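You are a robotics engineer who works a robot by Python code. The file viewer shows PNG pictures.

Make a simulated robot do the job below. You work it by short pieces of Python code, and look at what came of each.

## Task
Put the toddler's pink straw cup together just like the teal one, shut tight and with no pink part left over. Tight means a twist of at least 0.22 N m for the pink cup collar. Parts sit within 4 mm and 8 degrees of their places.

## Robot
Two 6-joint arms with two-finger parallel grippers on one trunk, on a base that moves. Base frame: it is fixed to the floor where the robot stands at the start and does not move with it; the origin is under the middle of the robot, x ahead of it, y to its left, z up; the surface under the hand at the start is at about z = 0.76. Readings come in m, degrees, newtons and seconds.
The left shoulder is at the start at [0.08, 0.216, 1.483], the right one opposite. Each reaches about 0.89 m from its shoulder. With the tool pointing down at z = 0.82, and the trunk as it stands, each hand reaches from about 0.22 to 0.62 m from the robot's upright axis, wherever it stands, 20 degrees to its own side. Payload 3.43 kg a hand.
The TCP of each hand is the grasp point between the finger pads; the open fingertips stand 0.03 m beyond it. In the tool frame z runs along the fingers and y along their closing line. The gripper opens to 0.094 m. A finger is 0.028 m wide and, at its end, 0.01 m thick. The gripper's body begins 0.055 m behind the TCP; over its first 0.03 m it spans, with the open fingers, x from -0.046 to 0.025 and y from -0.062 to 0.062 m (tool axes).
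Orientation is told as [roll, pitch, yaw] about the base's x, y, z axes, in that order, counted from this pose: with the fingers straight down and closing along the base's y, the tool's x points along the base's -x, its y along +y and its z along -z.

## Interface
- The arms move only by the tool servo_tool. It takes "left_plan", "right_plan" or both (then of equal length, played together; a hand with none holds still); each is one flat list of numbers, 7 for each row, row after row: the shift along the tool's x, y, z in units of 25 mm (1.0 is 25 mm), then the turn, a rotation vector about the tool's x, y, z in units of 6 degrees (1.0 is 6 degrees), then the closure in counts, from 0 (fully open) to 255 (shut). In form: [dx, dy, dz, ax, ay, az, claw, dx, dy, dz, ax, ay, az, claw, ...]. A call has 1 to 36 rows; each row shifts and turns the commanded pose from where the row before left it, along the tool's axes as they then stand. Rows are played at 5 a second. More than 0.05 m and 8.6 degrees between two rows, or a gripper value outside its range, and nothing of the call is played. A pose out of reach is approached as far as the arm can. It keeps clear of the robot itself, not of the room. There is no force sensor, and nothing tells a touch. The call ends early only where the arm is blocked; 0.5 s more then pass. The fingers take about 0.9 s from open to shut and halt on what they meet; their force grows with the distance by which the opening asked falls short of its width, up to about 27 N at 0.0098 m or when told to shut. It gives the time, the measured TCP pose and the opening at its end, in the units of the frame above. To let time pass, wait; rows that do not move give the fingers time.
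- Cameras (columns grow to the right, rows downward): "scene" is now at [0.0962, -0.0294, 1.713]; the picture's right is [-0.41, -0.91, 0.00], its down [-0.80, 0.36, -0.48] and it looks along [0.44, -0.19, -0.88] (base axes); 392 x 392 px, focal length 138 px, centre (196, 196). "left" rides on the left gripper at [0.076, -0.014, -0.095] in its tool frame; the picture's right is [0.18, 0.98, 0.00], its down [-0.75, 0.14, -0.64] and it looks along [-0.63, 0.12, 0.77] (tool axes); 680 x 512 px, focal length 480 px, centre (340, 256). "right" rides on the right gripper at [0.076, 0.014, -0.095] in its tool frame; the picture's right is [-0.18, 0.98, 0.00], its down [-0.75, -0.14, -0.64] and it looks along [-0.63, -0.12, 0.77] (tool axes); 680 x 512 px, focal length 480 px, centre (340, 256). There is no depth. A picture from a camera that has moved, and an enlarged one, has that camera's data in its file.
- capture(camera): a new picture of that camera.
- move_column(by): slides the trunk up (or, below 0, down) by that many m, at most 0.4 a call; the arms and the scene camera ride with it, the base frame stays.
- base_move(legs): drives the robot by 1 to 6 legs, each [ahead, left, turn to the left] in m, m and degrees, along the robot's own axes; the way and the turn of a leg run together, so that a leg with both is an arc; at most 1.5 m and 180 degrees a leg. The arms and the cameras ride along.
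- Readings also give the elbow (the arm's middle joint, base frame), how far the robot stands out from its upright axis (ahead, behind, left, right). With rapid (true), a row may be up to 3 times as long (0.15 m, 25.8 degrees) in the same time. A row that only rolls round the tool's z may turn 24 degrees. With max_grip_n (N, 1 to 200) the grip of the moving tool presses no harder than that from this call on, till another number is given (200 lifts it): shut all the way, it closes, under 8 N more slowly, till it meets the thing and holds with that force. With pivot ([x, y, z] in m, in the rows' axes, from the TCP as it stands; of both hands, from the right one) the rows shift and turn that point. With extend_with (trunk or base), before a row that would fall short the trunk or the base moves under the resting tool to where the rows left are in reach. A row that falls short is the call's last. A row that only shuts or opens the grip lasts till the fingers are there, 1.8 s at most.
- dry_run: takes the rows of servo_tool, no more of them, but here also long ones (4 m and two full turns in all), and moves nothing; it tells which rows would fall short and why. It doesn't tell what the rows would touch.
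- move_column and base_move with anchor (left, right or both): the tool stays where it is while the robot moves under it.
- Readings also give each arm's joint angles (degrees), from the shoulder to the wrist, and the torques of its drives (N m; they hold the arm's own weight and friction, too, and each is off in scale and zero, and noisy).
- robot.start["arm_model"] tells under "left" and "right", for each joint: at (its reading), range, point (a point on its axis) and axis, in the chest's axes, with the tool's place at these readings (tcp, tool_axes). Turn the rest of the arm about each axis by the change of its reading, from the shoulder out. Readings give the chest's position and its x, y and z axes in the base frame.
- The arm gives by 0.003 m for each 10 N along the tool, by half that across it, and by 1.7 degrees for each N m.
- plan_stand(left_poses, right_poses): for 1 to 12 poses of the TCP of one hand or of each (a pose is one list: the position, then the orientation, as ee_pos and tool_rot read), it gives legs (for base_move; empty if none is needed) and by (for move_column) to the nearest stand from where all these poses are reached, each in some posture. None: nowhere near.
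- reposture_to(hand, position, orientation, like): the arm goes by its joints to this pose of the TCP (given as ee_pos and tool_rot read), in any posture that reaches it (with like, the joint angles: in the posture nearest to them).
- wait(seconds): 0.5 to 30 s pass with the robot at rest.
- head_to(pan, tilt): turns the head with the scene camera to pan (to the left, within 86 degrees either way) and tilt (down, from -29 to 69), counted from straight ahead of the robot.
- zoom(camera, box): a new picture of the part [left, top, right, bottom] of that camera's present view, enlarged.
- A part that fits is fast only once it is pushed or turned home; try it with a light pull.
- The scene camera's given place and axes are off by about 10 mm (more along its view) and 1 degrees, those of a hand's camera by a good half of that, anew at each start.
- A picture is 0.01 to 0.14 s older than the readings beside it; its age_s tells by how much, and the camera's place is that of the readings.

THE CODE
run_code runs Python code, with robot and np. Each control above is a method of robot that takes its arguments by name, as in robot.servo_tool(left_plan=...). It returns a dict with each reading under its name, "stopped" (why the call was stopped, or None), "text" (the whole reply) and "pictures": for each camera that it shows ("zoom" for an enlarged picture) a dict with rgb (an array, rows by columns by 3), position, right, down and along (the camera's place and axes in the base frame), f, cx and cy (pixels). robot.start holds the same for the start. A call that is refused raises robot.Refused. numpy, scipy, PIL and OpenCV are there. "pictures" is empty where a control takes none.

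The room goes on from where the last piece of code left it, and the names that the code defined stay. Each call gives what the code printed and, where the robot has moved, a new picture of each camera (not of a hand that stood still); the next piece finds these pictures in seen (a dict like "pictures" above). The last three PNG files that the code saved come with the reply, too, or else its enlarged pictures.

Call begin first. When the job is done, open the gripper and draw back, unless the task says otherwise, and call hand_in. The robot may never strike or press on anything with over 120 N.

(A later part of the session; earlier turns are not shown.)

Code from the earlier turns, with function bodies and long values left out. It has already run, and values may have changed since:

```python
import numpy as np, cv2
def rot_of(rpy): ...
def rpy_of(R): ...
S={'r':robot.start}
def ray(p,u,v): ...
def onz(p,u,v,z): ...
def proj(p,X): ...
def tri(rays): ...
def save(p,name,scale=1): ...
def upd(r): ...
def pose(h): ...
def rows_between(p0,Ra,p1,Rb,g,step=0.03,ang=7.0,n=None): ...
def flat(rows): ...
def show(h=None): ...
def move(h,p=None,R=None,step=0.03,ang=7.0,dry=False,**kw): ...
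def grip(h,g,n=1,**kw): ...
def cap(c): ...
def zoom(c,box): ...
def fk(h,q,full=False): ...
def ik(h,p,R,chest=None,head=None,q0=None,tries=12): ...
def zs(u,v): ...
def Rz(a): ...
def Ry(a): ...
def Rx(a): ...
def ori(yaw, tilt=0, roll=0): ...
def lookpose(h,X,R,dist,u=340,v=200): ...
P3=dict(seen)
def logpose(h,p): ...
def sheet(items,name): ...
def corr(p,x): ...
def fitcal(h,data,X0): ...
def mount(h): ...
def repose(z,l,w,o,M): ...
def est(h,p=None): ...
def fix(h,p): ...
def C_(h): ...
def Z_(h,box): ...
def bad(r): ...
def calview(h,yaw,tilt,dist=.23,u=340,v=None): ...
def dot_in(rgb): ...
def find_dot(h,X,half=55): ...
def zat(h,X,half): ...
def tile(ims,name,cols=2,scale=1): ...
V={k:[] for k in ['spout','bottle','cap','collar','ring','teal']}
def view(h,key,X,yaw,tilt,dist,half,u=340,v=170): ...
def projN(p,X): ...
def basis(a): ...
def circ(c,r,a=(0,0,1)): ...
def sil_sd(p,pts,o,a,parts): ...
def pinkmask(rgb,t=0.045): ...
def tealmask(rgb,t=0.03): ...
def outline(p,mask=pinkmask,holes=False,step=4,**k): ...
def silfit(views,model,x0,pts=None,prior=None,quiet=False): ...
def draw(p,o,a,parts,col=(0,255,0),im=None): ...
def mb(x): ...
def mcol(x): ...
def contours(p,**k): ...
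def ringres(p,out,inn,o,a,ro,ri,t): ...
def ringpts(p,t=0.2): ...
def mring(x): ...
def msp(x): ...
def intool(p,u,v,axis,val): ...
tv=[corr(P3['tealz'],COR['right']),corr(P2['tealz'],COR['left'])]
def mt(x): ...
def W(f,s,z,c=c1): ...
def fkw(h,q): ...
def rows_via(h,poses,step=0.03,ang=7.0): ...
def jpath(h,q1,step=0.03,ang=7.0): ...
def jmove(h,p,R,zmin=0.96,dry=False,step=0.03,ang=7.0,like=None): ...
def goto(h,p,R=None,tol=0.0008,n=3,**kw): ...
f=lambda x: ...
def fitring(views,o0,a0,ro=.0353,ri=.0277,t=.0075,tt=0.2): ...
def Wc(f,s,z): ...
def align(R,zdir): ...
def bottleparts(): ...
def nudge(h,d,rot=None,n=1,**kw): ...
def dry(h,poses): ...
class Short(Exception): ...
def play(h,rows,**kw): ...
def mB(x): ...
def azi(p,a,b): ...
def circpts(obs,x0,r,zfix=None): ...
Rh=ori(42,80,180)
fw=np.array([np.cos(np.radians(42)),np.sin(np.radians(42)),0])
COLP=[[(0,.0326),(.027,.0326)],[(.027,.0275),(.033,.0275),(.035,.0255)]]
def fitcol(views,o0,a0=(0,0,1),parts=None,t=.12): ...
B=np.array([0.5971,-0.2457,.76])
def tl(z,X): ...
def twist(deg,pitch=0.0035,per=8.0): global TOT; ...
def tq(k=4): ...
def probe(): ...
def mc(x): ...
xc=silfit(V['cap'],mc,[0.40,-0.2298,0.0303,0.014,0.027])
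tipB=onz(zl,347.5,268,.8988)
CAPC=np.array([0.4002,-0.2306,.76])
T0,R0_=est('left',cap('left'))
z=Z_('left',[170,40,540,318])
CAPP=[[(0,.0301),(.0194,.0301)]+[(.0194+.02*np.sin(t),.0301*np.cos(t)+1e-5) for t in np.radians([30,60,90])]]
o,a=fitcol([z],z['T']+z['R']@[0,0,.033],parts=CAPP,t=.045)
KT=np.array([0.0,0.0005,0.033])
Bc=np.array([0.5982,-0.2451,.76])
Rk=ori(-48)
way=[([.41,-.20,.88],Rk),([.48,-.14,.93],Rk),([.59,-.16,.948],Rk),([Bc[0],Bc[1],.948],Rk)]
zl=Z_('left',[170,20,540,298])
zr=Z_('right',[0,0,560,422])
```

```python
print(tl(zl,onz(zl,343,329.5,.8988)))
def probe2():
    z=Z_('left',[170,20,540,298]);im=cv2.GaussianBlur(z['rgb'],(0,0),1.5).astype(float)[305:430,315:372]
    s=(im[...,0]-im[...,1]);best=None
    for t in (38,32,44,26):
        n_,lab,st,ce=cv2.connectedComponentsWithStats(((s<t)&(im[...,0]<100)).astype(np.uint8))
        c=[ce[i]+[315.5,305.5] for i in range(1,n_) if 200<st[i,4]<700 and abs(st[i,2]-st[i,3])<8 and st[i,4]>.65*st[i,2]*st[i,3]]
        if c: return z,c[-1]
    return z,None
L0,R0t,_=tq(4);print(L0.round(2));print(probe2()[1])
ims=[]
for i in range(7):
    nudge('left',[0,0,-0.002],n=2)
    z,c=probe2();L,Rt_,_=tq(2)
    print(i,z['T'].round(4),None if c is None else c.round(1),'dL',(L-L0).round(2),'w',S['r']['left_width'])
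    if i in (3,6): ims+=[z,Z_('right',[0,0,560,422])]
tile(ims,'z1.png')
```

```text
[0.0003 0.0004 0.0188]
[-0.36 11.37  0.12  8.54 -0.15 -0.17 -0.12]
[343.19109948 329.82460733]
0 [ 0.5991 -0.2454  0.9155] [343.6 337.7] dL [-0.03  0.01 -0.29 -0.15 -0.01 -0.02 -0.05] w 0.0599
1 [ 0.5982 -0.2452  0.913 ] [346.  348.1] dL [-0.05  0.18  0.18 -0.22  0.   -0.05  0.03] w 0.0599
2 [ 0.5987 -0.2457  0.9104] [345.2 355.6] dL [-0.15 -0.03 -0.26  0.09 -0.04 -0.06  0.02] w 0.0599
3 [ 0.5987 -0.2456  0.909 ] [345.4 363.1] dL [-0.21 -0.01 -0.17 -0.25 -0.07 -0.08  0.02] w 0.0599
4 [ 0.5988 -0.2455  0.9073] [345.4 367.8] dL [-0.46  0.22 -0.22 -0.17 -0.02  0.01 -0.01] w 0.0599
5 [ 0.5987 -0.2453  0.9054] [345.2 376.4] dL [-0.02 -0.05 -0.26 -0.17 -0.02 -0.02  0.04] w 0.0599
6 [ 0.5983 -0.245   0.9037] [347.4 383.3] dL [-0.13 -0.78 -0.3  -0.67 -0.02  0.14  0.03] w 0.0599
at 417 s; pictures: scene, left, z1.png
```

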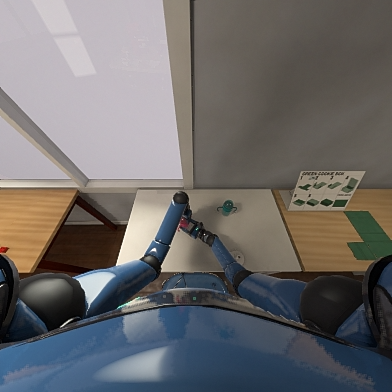

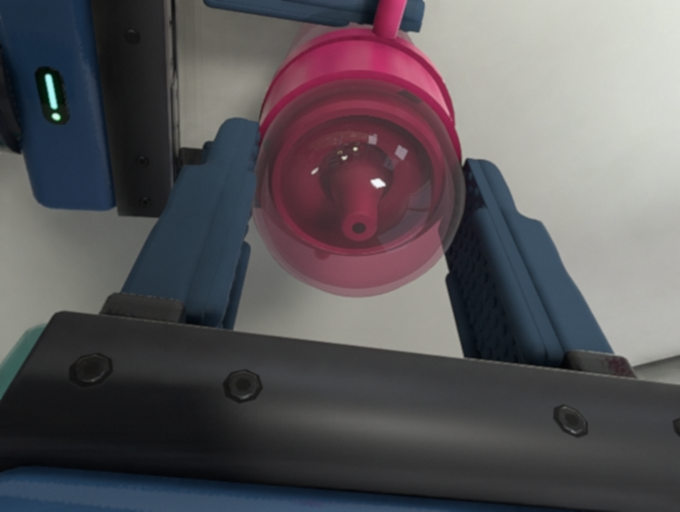

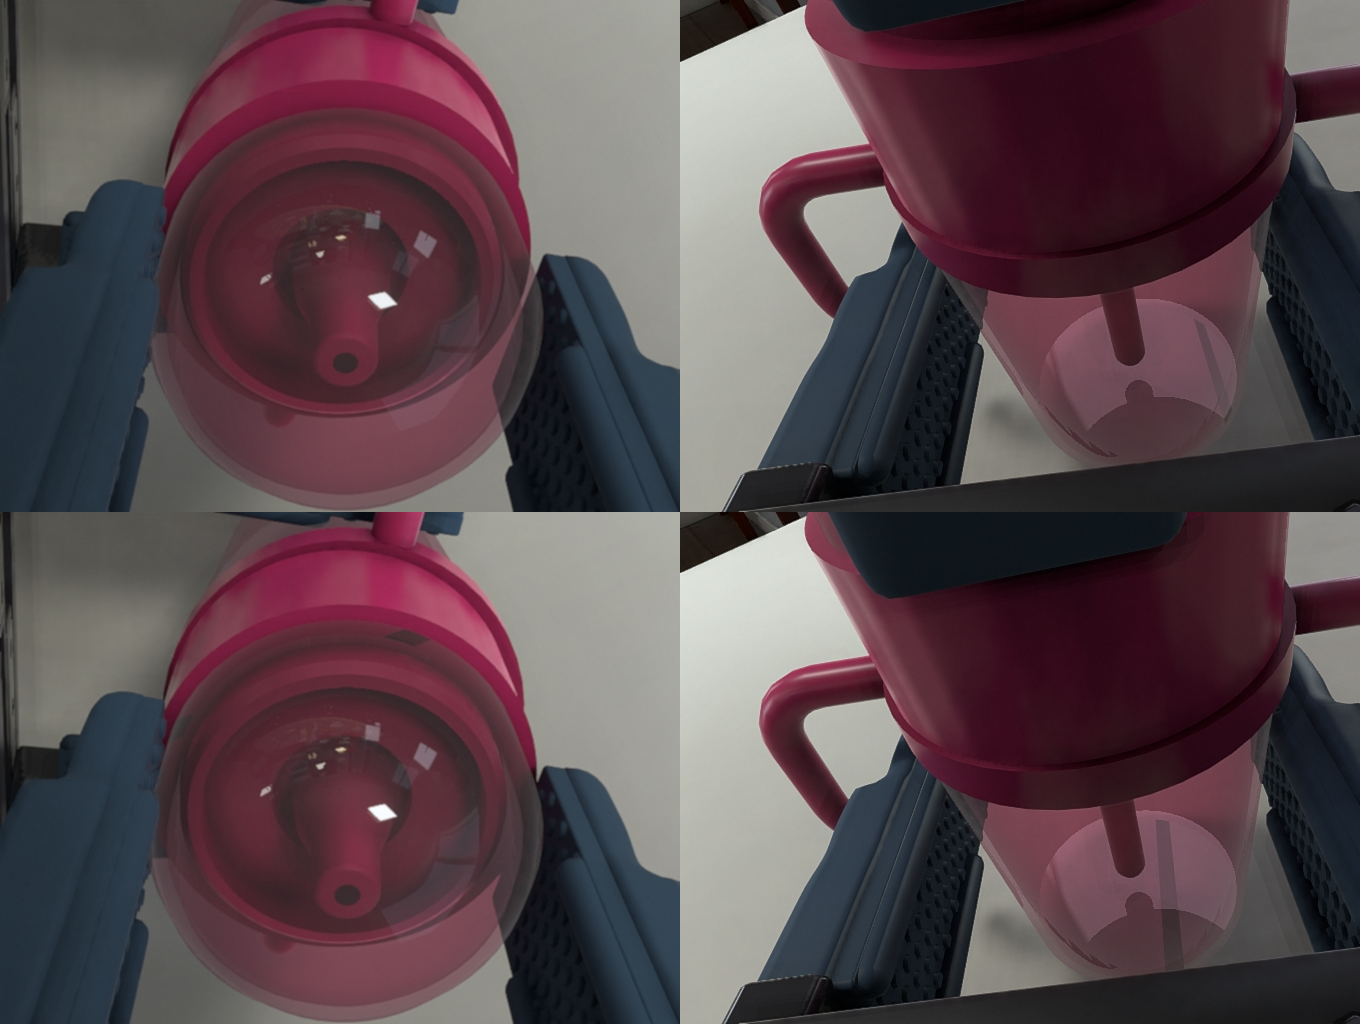

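```python
ims=[]
for i in range(4):
    nudge('left',[0,0,-0.0015],n=2)
    z,c=probe2();L,Rt_,_=tq(2)
    print(i,z['T'].round(4),None if c is None else c.round(1),'dL',(L-L0).round(2),'F',round((L0[1]-L[1])/0.423,1),'w',S['r']['left_width'])
    if i in (1,3): ims+=[z,Z_('right',[100,0,480,286])]
tile(ims,'z1.png')
```

```text
0 [ 0.5986 -0.2453  0.9039] [347.3 383. ] dL [ 0.14 -1.92 -0.31 -1.36 -0.07  0.23  0.02] F 4.5 w 0.0599
1 [ 0.599  -0.2459  0.9035] [347.3 383.1] dL [ 0.32 -3.66 -0.03 -2.65 -0.5   0.38  0.09] F 8.6 w 0.0599
2 [ 0.599  -0.2457  0.9036] [347.1 382.7] dL [ 0.1  -4.08  0.04 -2.94  0.02  0.46  0.08] F 9.7 w 0.0599
3 [ 0.5985 -0.2462  0.9031] [347.2 383.1] dL [-0.02 -4.86 -0.43 -3.68  0.08  0.55  0.08] F 11.5 w 0.06
at 423 s; pictures: scene, z1.png
```

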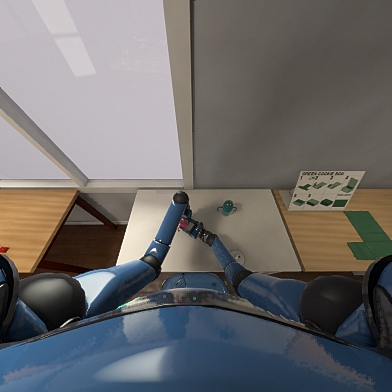

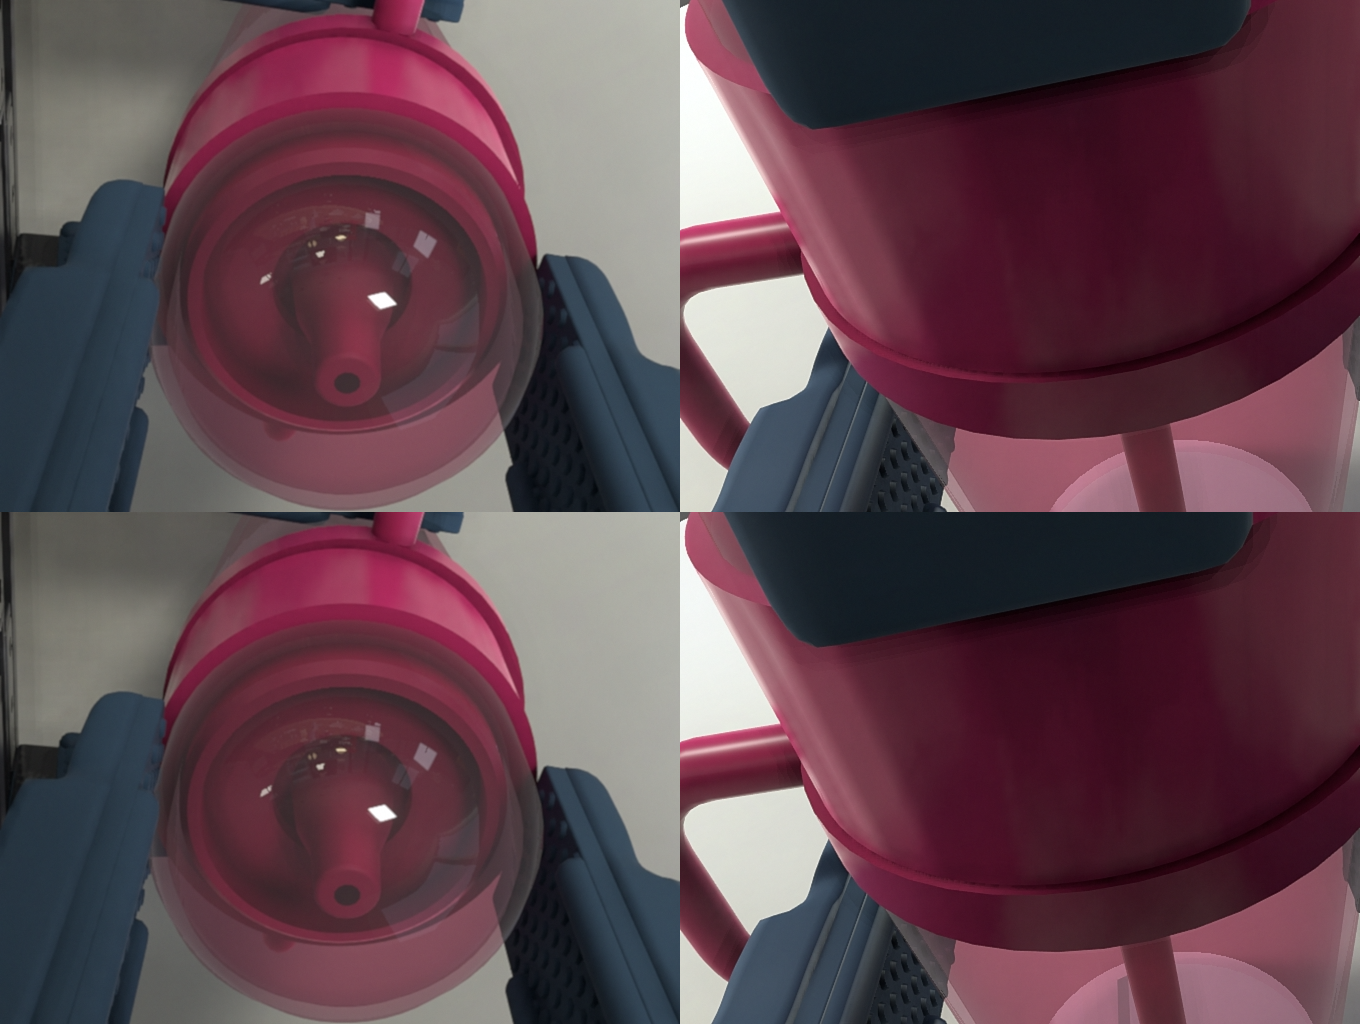

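```python
for i,d in enumerate([0.003,0.002,0.0015,0.001,0.001]):
    nudge('left',[0,0,d],n=2)
    z,c=probe2();L,Rt_,_=tq(3)
    print(i,z['T'].round(4),None if c is None else c.round(1),'dL',(L-L0).round(2),'F',round((L0[1]-L[1])/0.423,1),'dR',(Rt_-R0t).round(2))
tile([z,Z_('right',[100,0,480,286])],'z1.png')
```

```text
0 [ 0.5982 -0.2462  0.9032] [347.4 383.8] dL [-0.03 -2.23 -0.38 -2.21  0.09  0.32  0.03] F 5.3 dR [-1.17  0.27 -0.05  0.33 -0.02 -0.77 -0.04]
1 [ 0.5982 -0.2459  0.9034] [347.  382.3] dL [-0.22 -0.96 -0.15 -0.98  0.    0.1   0.07] F 2.3 dR [-0.45  0.38 -0.03  0.14  0.03 -0.32 -0.01]
2 [ 0.5984 -0.2458  0.9032] [347.  382.4] dL [ 0.03 -0.69 -0.2  -0.92 -0.02  0.06  0.04] F 1.6 dR [-0.43  0.14 -0.08  0.19 -0.02 -0.25 -0.  ]
3 [ 0.5987 -0.2458  0.9034] [346.8 382.3] dL [ 0.02  1.14 -0.3   0.31 -0.01 -0.04  0.01] F -2.7 dR [ 0.03  0.12 -0.06 -0.24 -0.06  0.03 -0.06]
4 [ 0.5991 -0.2455  0.9028] [346.8 382.4] dL [-0.09  1.75 -0.27  0.87 -0.01  0.01  0.03] F -4.1 dR [ 0.05 -0.7  -0.07 -0.82 -0.22  0.27 -0.03]
at 434 s; pictures: scene, z1.png
```

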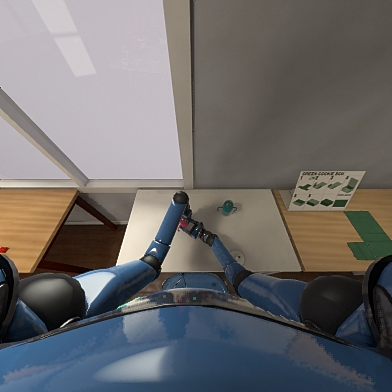

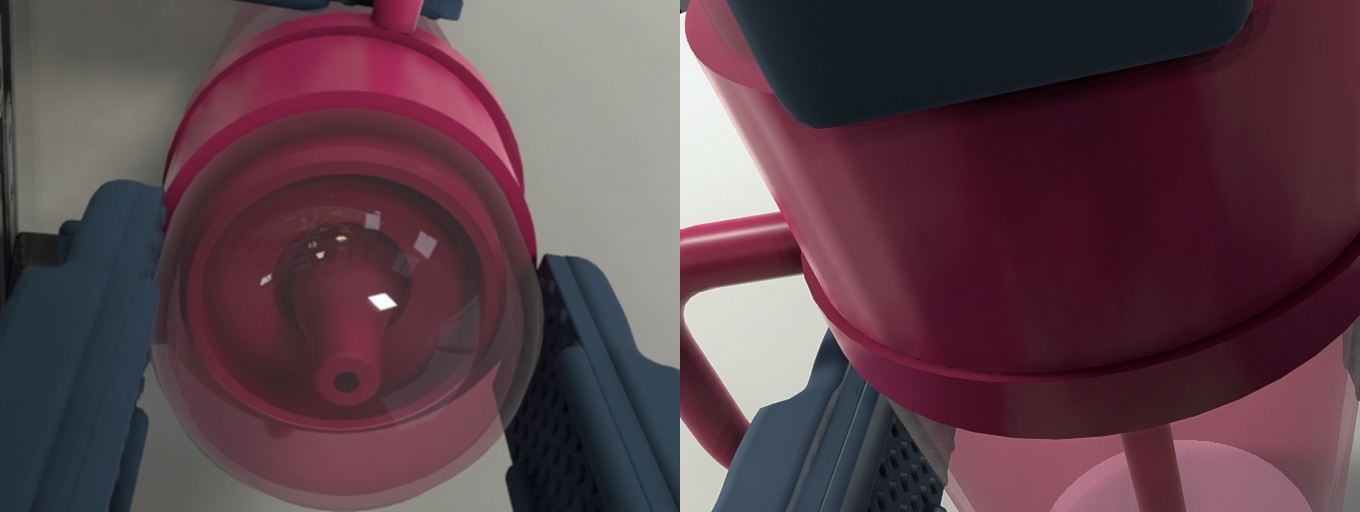

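```python
nudge('left',[0,0,-0.005],n=3)
nudge('left',[0,0,0.003],n=2)
grip('left',40)
nudge('left',[0,0,0.052],n=5)
zr=Z_('right',[100,0,480,286]);zl=zat('left',Bc+[0,0,.12],.07)
move('left',[.59,-.14,.955],Rk)
tile([zr,zl],'z1.png');show()
```

```text
left [ 0.5927 -0.14    0.9553] [0.2, 0.1, -48.3] w 0.0788 q [-6.9, 4.8, 0.0, 109.2, -0.2, -114.1, -28.6] tq [-0.55, 8.97, 0.04, 8.15, -0.33, -0.22, -0.06]
right [ 0.5871 -0.2559  0.8124] [0.1, 80.0, -138.0] w 0.064 q [-21.4, 3.2, 0.0, 51.4, 121.7, -39.6, 44.8] tq [-0.04, 7.57, -0.42, 4.03, 0.39, -0.55, 0.04]
t 438.9 stopped None chest [0.117, -0.2051, 1.422] base [0.1188, -0.2113, -13.2]
at 439 s; pictures: scene, left, z1.png
```

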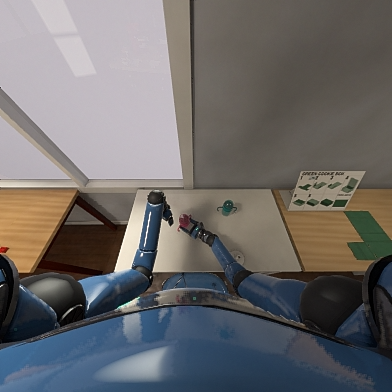

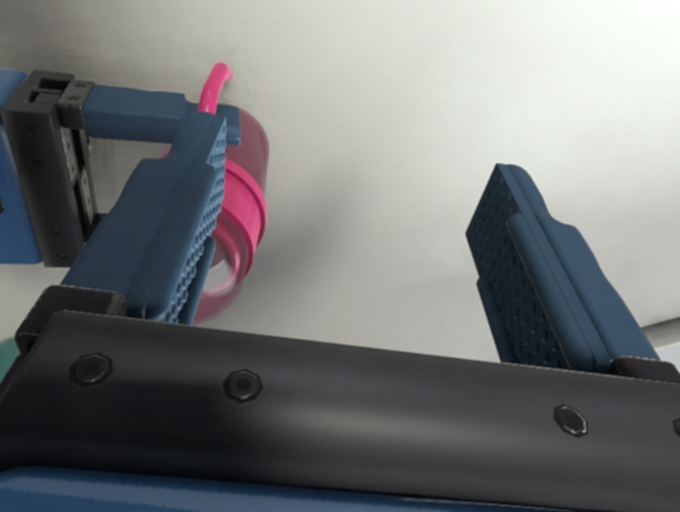

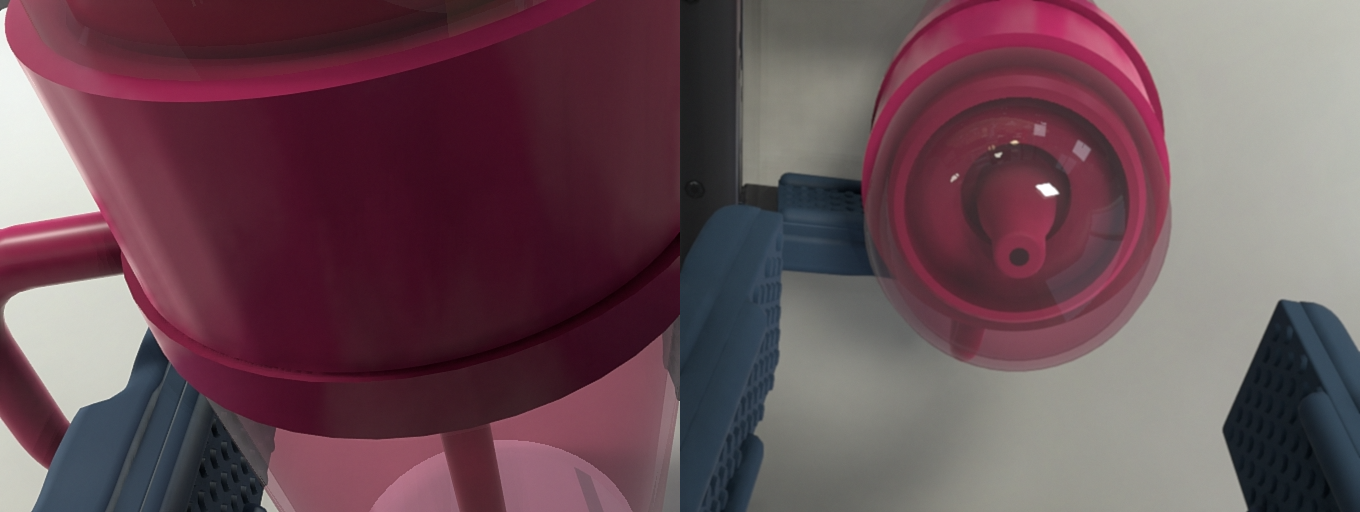

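```python
grip('right',48)
nudge('right',-fw*0.03,n=5)
nudge('right',-fw*0.06+np.array([0,0,.02]),n=4)
za=C_('right')
Rv=ori(42,100,180);pv=lookpose('right',Bc+[0,0,.085],Rv,.30,340,170);print(pv,ik('right',pv,Rv,tries=0))
Rv2=ori(42,35,0);pv2=lookpose('right',Bc+[0,0,.09],Rv2,.30,340,190);print(pv2,ik('right',pv2,Rv2,tries=2))
Rl=ori(-80,45);pl=lookpose('left',Bc+[0,0,.09],Rl,.31,340,150);print(pl,ik('left',pl,Rl,tries=1))
```

```text
[ 0.47845542 -0.37048311  0.88470341] [[8.8, -12.7, 0.0, 67.9, 113.9, -75.0, 49.7]]
[ 0.47285609 -0.33778126  0.93315509] [[-16.9, -18.2, 0.0, 121.0, 21.5, -75.1, -38.5]]
[ 0.55446432 -0.07783467  0.93126529] [[28.2, -9.4, 0.0, 109.2, 45.8, -100.5, -86.6]]
at 442 s; pictures: scene, right
```

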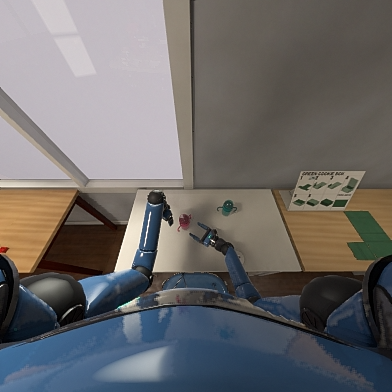

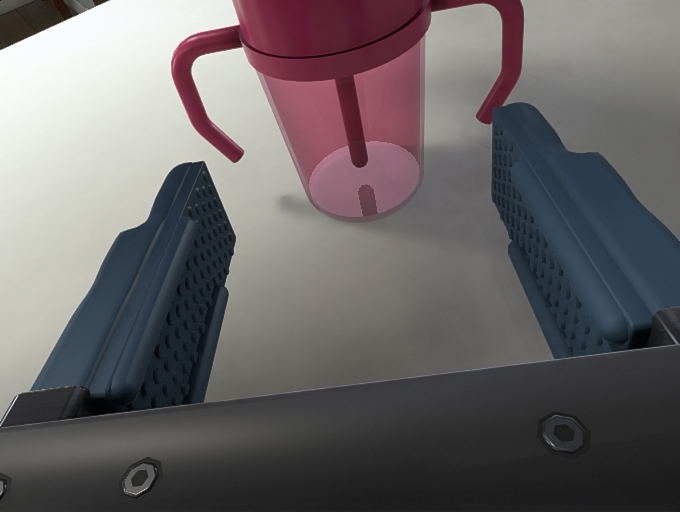

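```python
move('right',[0.50,-0.335,0.95],Rh)
grip('right',0);grip('left',0)
path=jmove('right',pv2+[0,0,.02],Rv2,dry=True)
P=np.array([p+R[:,2]*.03 for p,R in path]);print('min dist to cup',np.linalg.norm((P-Bc)[:,:2],axis=1).min().round(3),'min z',P[:,2].min().round(3))
assert np.linalg.norm((P-Bc)[:,:2],axis=1).min()>.10 and P[:,2].min()>.88
play('right',rows_via('right',path,.04,8));move('right',pv2,Rv2)
move('left',pl+[0,0.02,0.01],Rl)
zr=Z_('right',[160,10,540,296]);zl=zat('left',Bc+[0,0,.085],.125)
tile([zr['rgb'][::-1,::-1],P3['tealz']['rgb'][::-1,::-1]],'z1.png')
def mt2(x):
    return [x[0],x[1],0],[0,0,1],[[(0.764,0.0285),(x[2],0.033)],[(x[2],.0353),(x[2]+.0078,.0353)],[(x[2]+.008,.0326),(x[3],.0326)],[(x[3],.030)]+[(x[4]-.0205+.0205*np.sin(t),.030*np.cos(t)+1e-5) for t in np.radians([0,30,60,90])]]
xp=silfit([zr,zl],mt2,[Bc[0],Bc[1],.836,.872,.912])
xt=silfit(tv,mt2,[0.6362,-0.5538,.836,.872,.912],pts=[outline(p,tealmask) for p in tv])
tile([draw(zr,*mt2(xp)),draw(zl,*mt2(xp))],'z2.png')
save(zoom('scene',[110,170,310,290]),'z3.png',2)
```

```text
right to [-16.9, -17.7, 0.0, 124.3, 21.2, -78.6, -37.1] n 30 box [ 0.473 -0.338  0.945] [ 0.498 -0.304  0.953]
min dist to cup 0.1 min z 0.924
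[ 0.5982 -0.246   0.8381  0.873   0.91  ] med res mm 1.18 inl 0.37
[ 0.6361 -0.5532  0.8361  0.8739  0.9108] med res mm 3.64 inl 0.23
at 455 s; pictures: scene, right, left, z1.png, z2.png, z3.png
```

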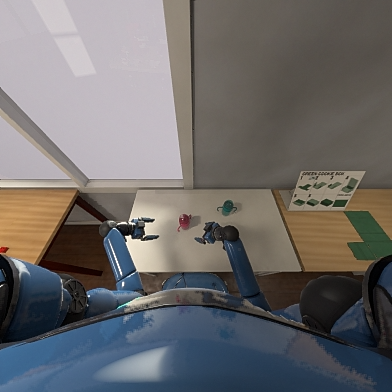

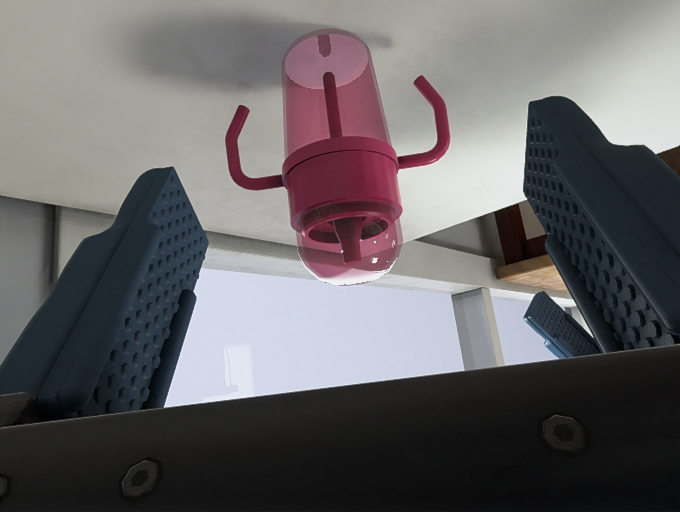

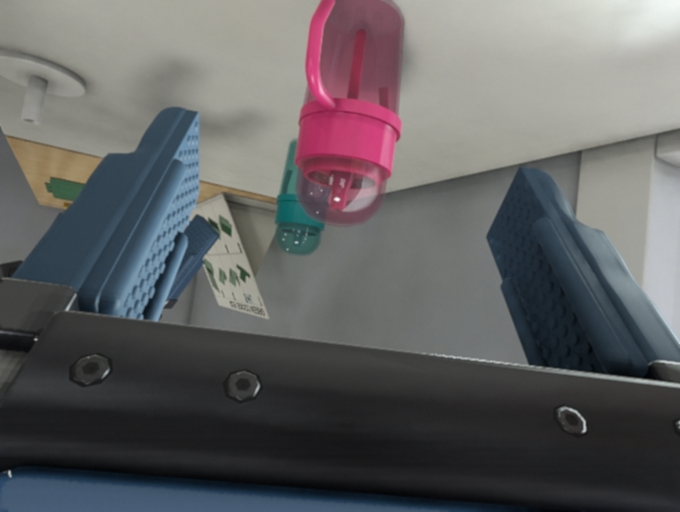

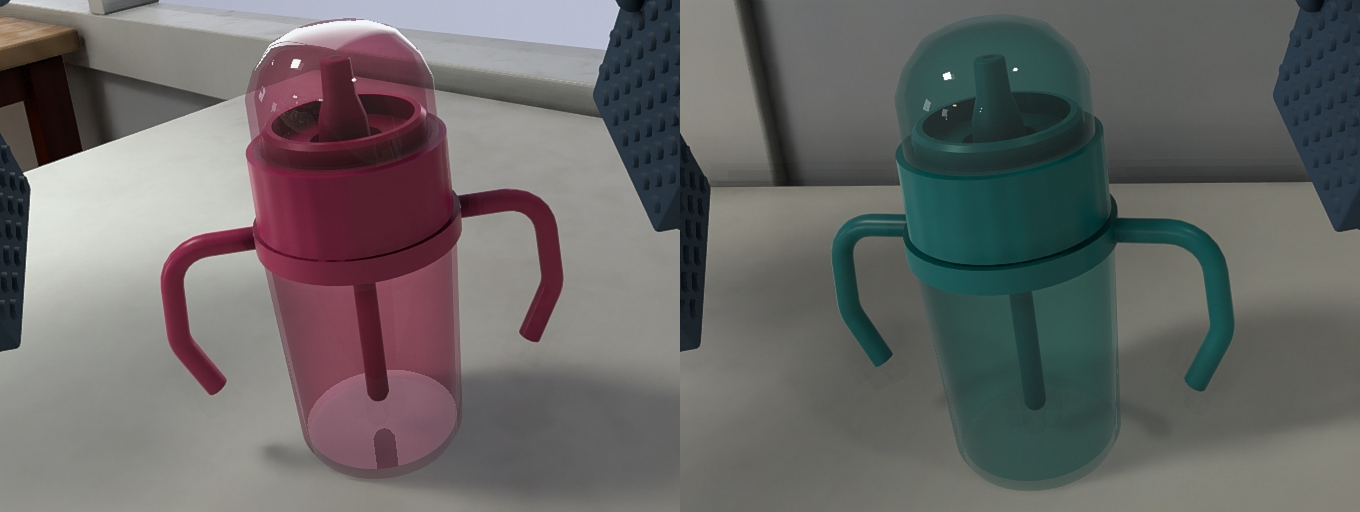

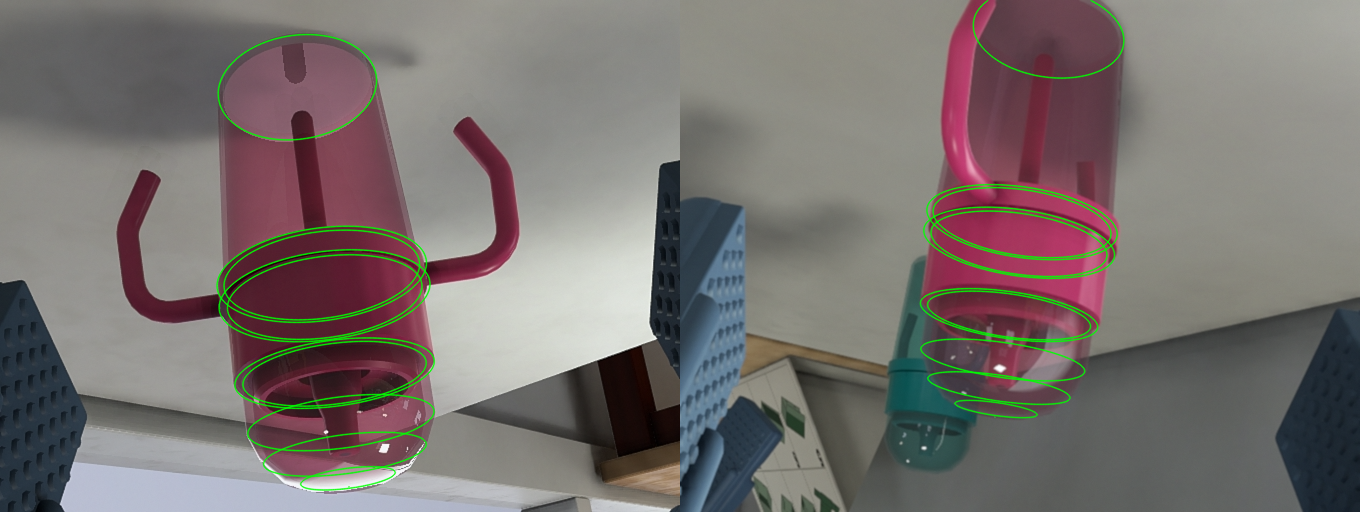

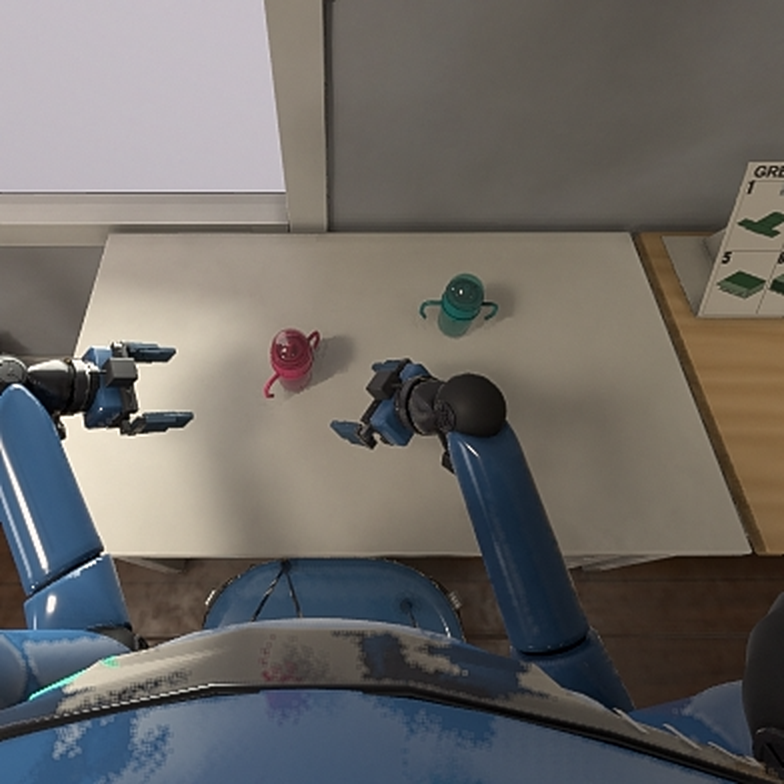

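```python
move('right',[0.42,-0.50,1.0],ori(10,35))
move('left',[0.58,0.02,0.97],ori(-70,45))
upd(robot.move_column(by=0.06));upd(robot.wait(seconds=2))
zl=C_('left');im=zl['rgb'].copy()
for X in ([0.3264,-0.5149,0.765],[0.6364,-0.553,0.899],[0.598,-0.2455,0.899]):
    u,v=proj(zl,X);cv2.drawMarker(im,(int(u),int(v)),(0,255,0),cv2.MARKER_CROSS,14,1)
save(im,'z1.png');save(zoom('scene',[110,170,310,290]),'z2.png',2);show()
```

```text
left [0.5775 0.0193 1.031 ] [0.1, -45.0, -70.2] w 0.0938 q [43.4, -3.0, 0.0, 110.0, 47.4, -109.3, -85.1] tq [0.08, 6.35, -0.1, 7.95, 0.81, -0.08, -0.08]
right [ 0.421  -0.4996  1.0575] [-0.1, -35.2, 10.1] w 0.0942 q [15.9, -26.1, 0.0, 138.1, 21.4, -83.8, -35.9] tq [-0.17, 0.99, -0.46, 5.37, 0.35, 0.69, 0.0]
t 461.6 stopped None chest [0.1166, -0.2048, 1.4829] base [0.1188, -0.2113, -13.2]
at 462 s; pictures: scene, right, left, z1.png, z2.png
```

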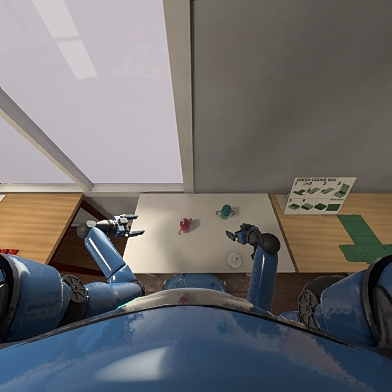

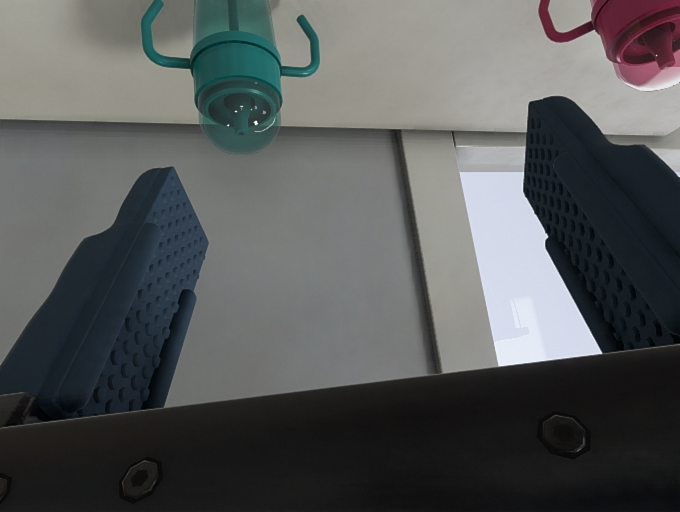

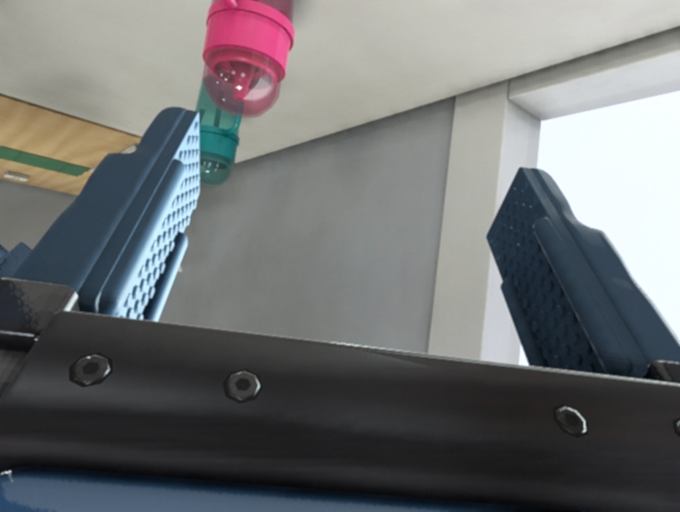

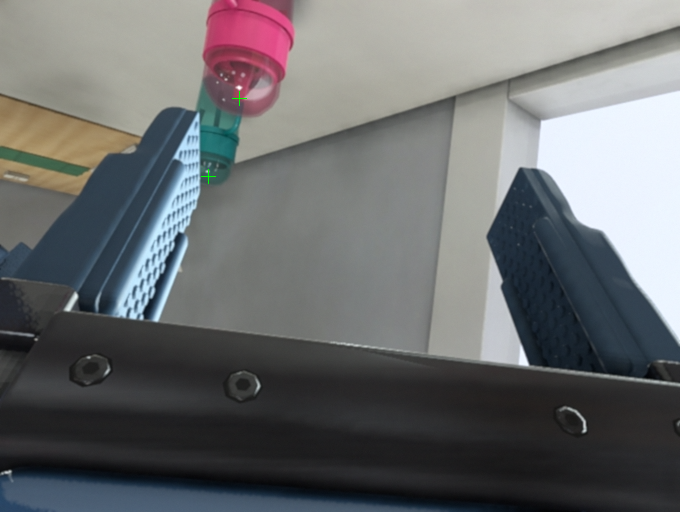

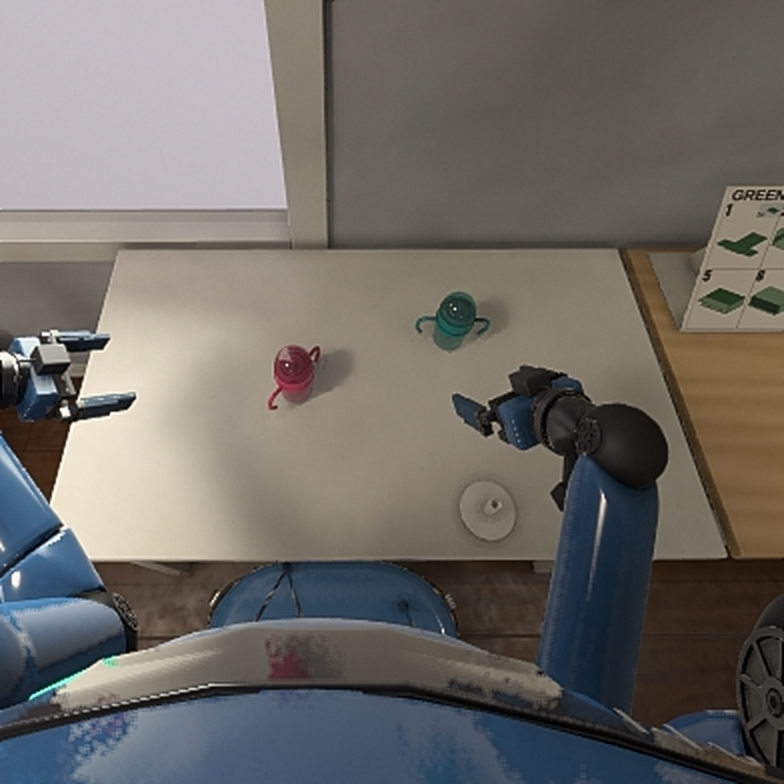

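Request:
hand_in()

```text
Handed in.
```

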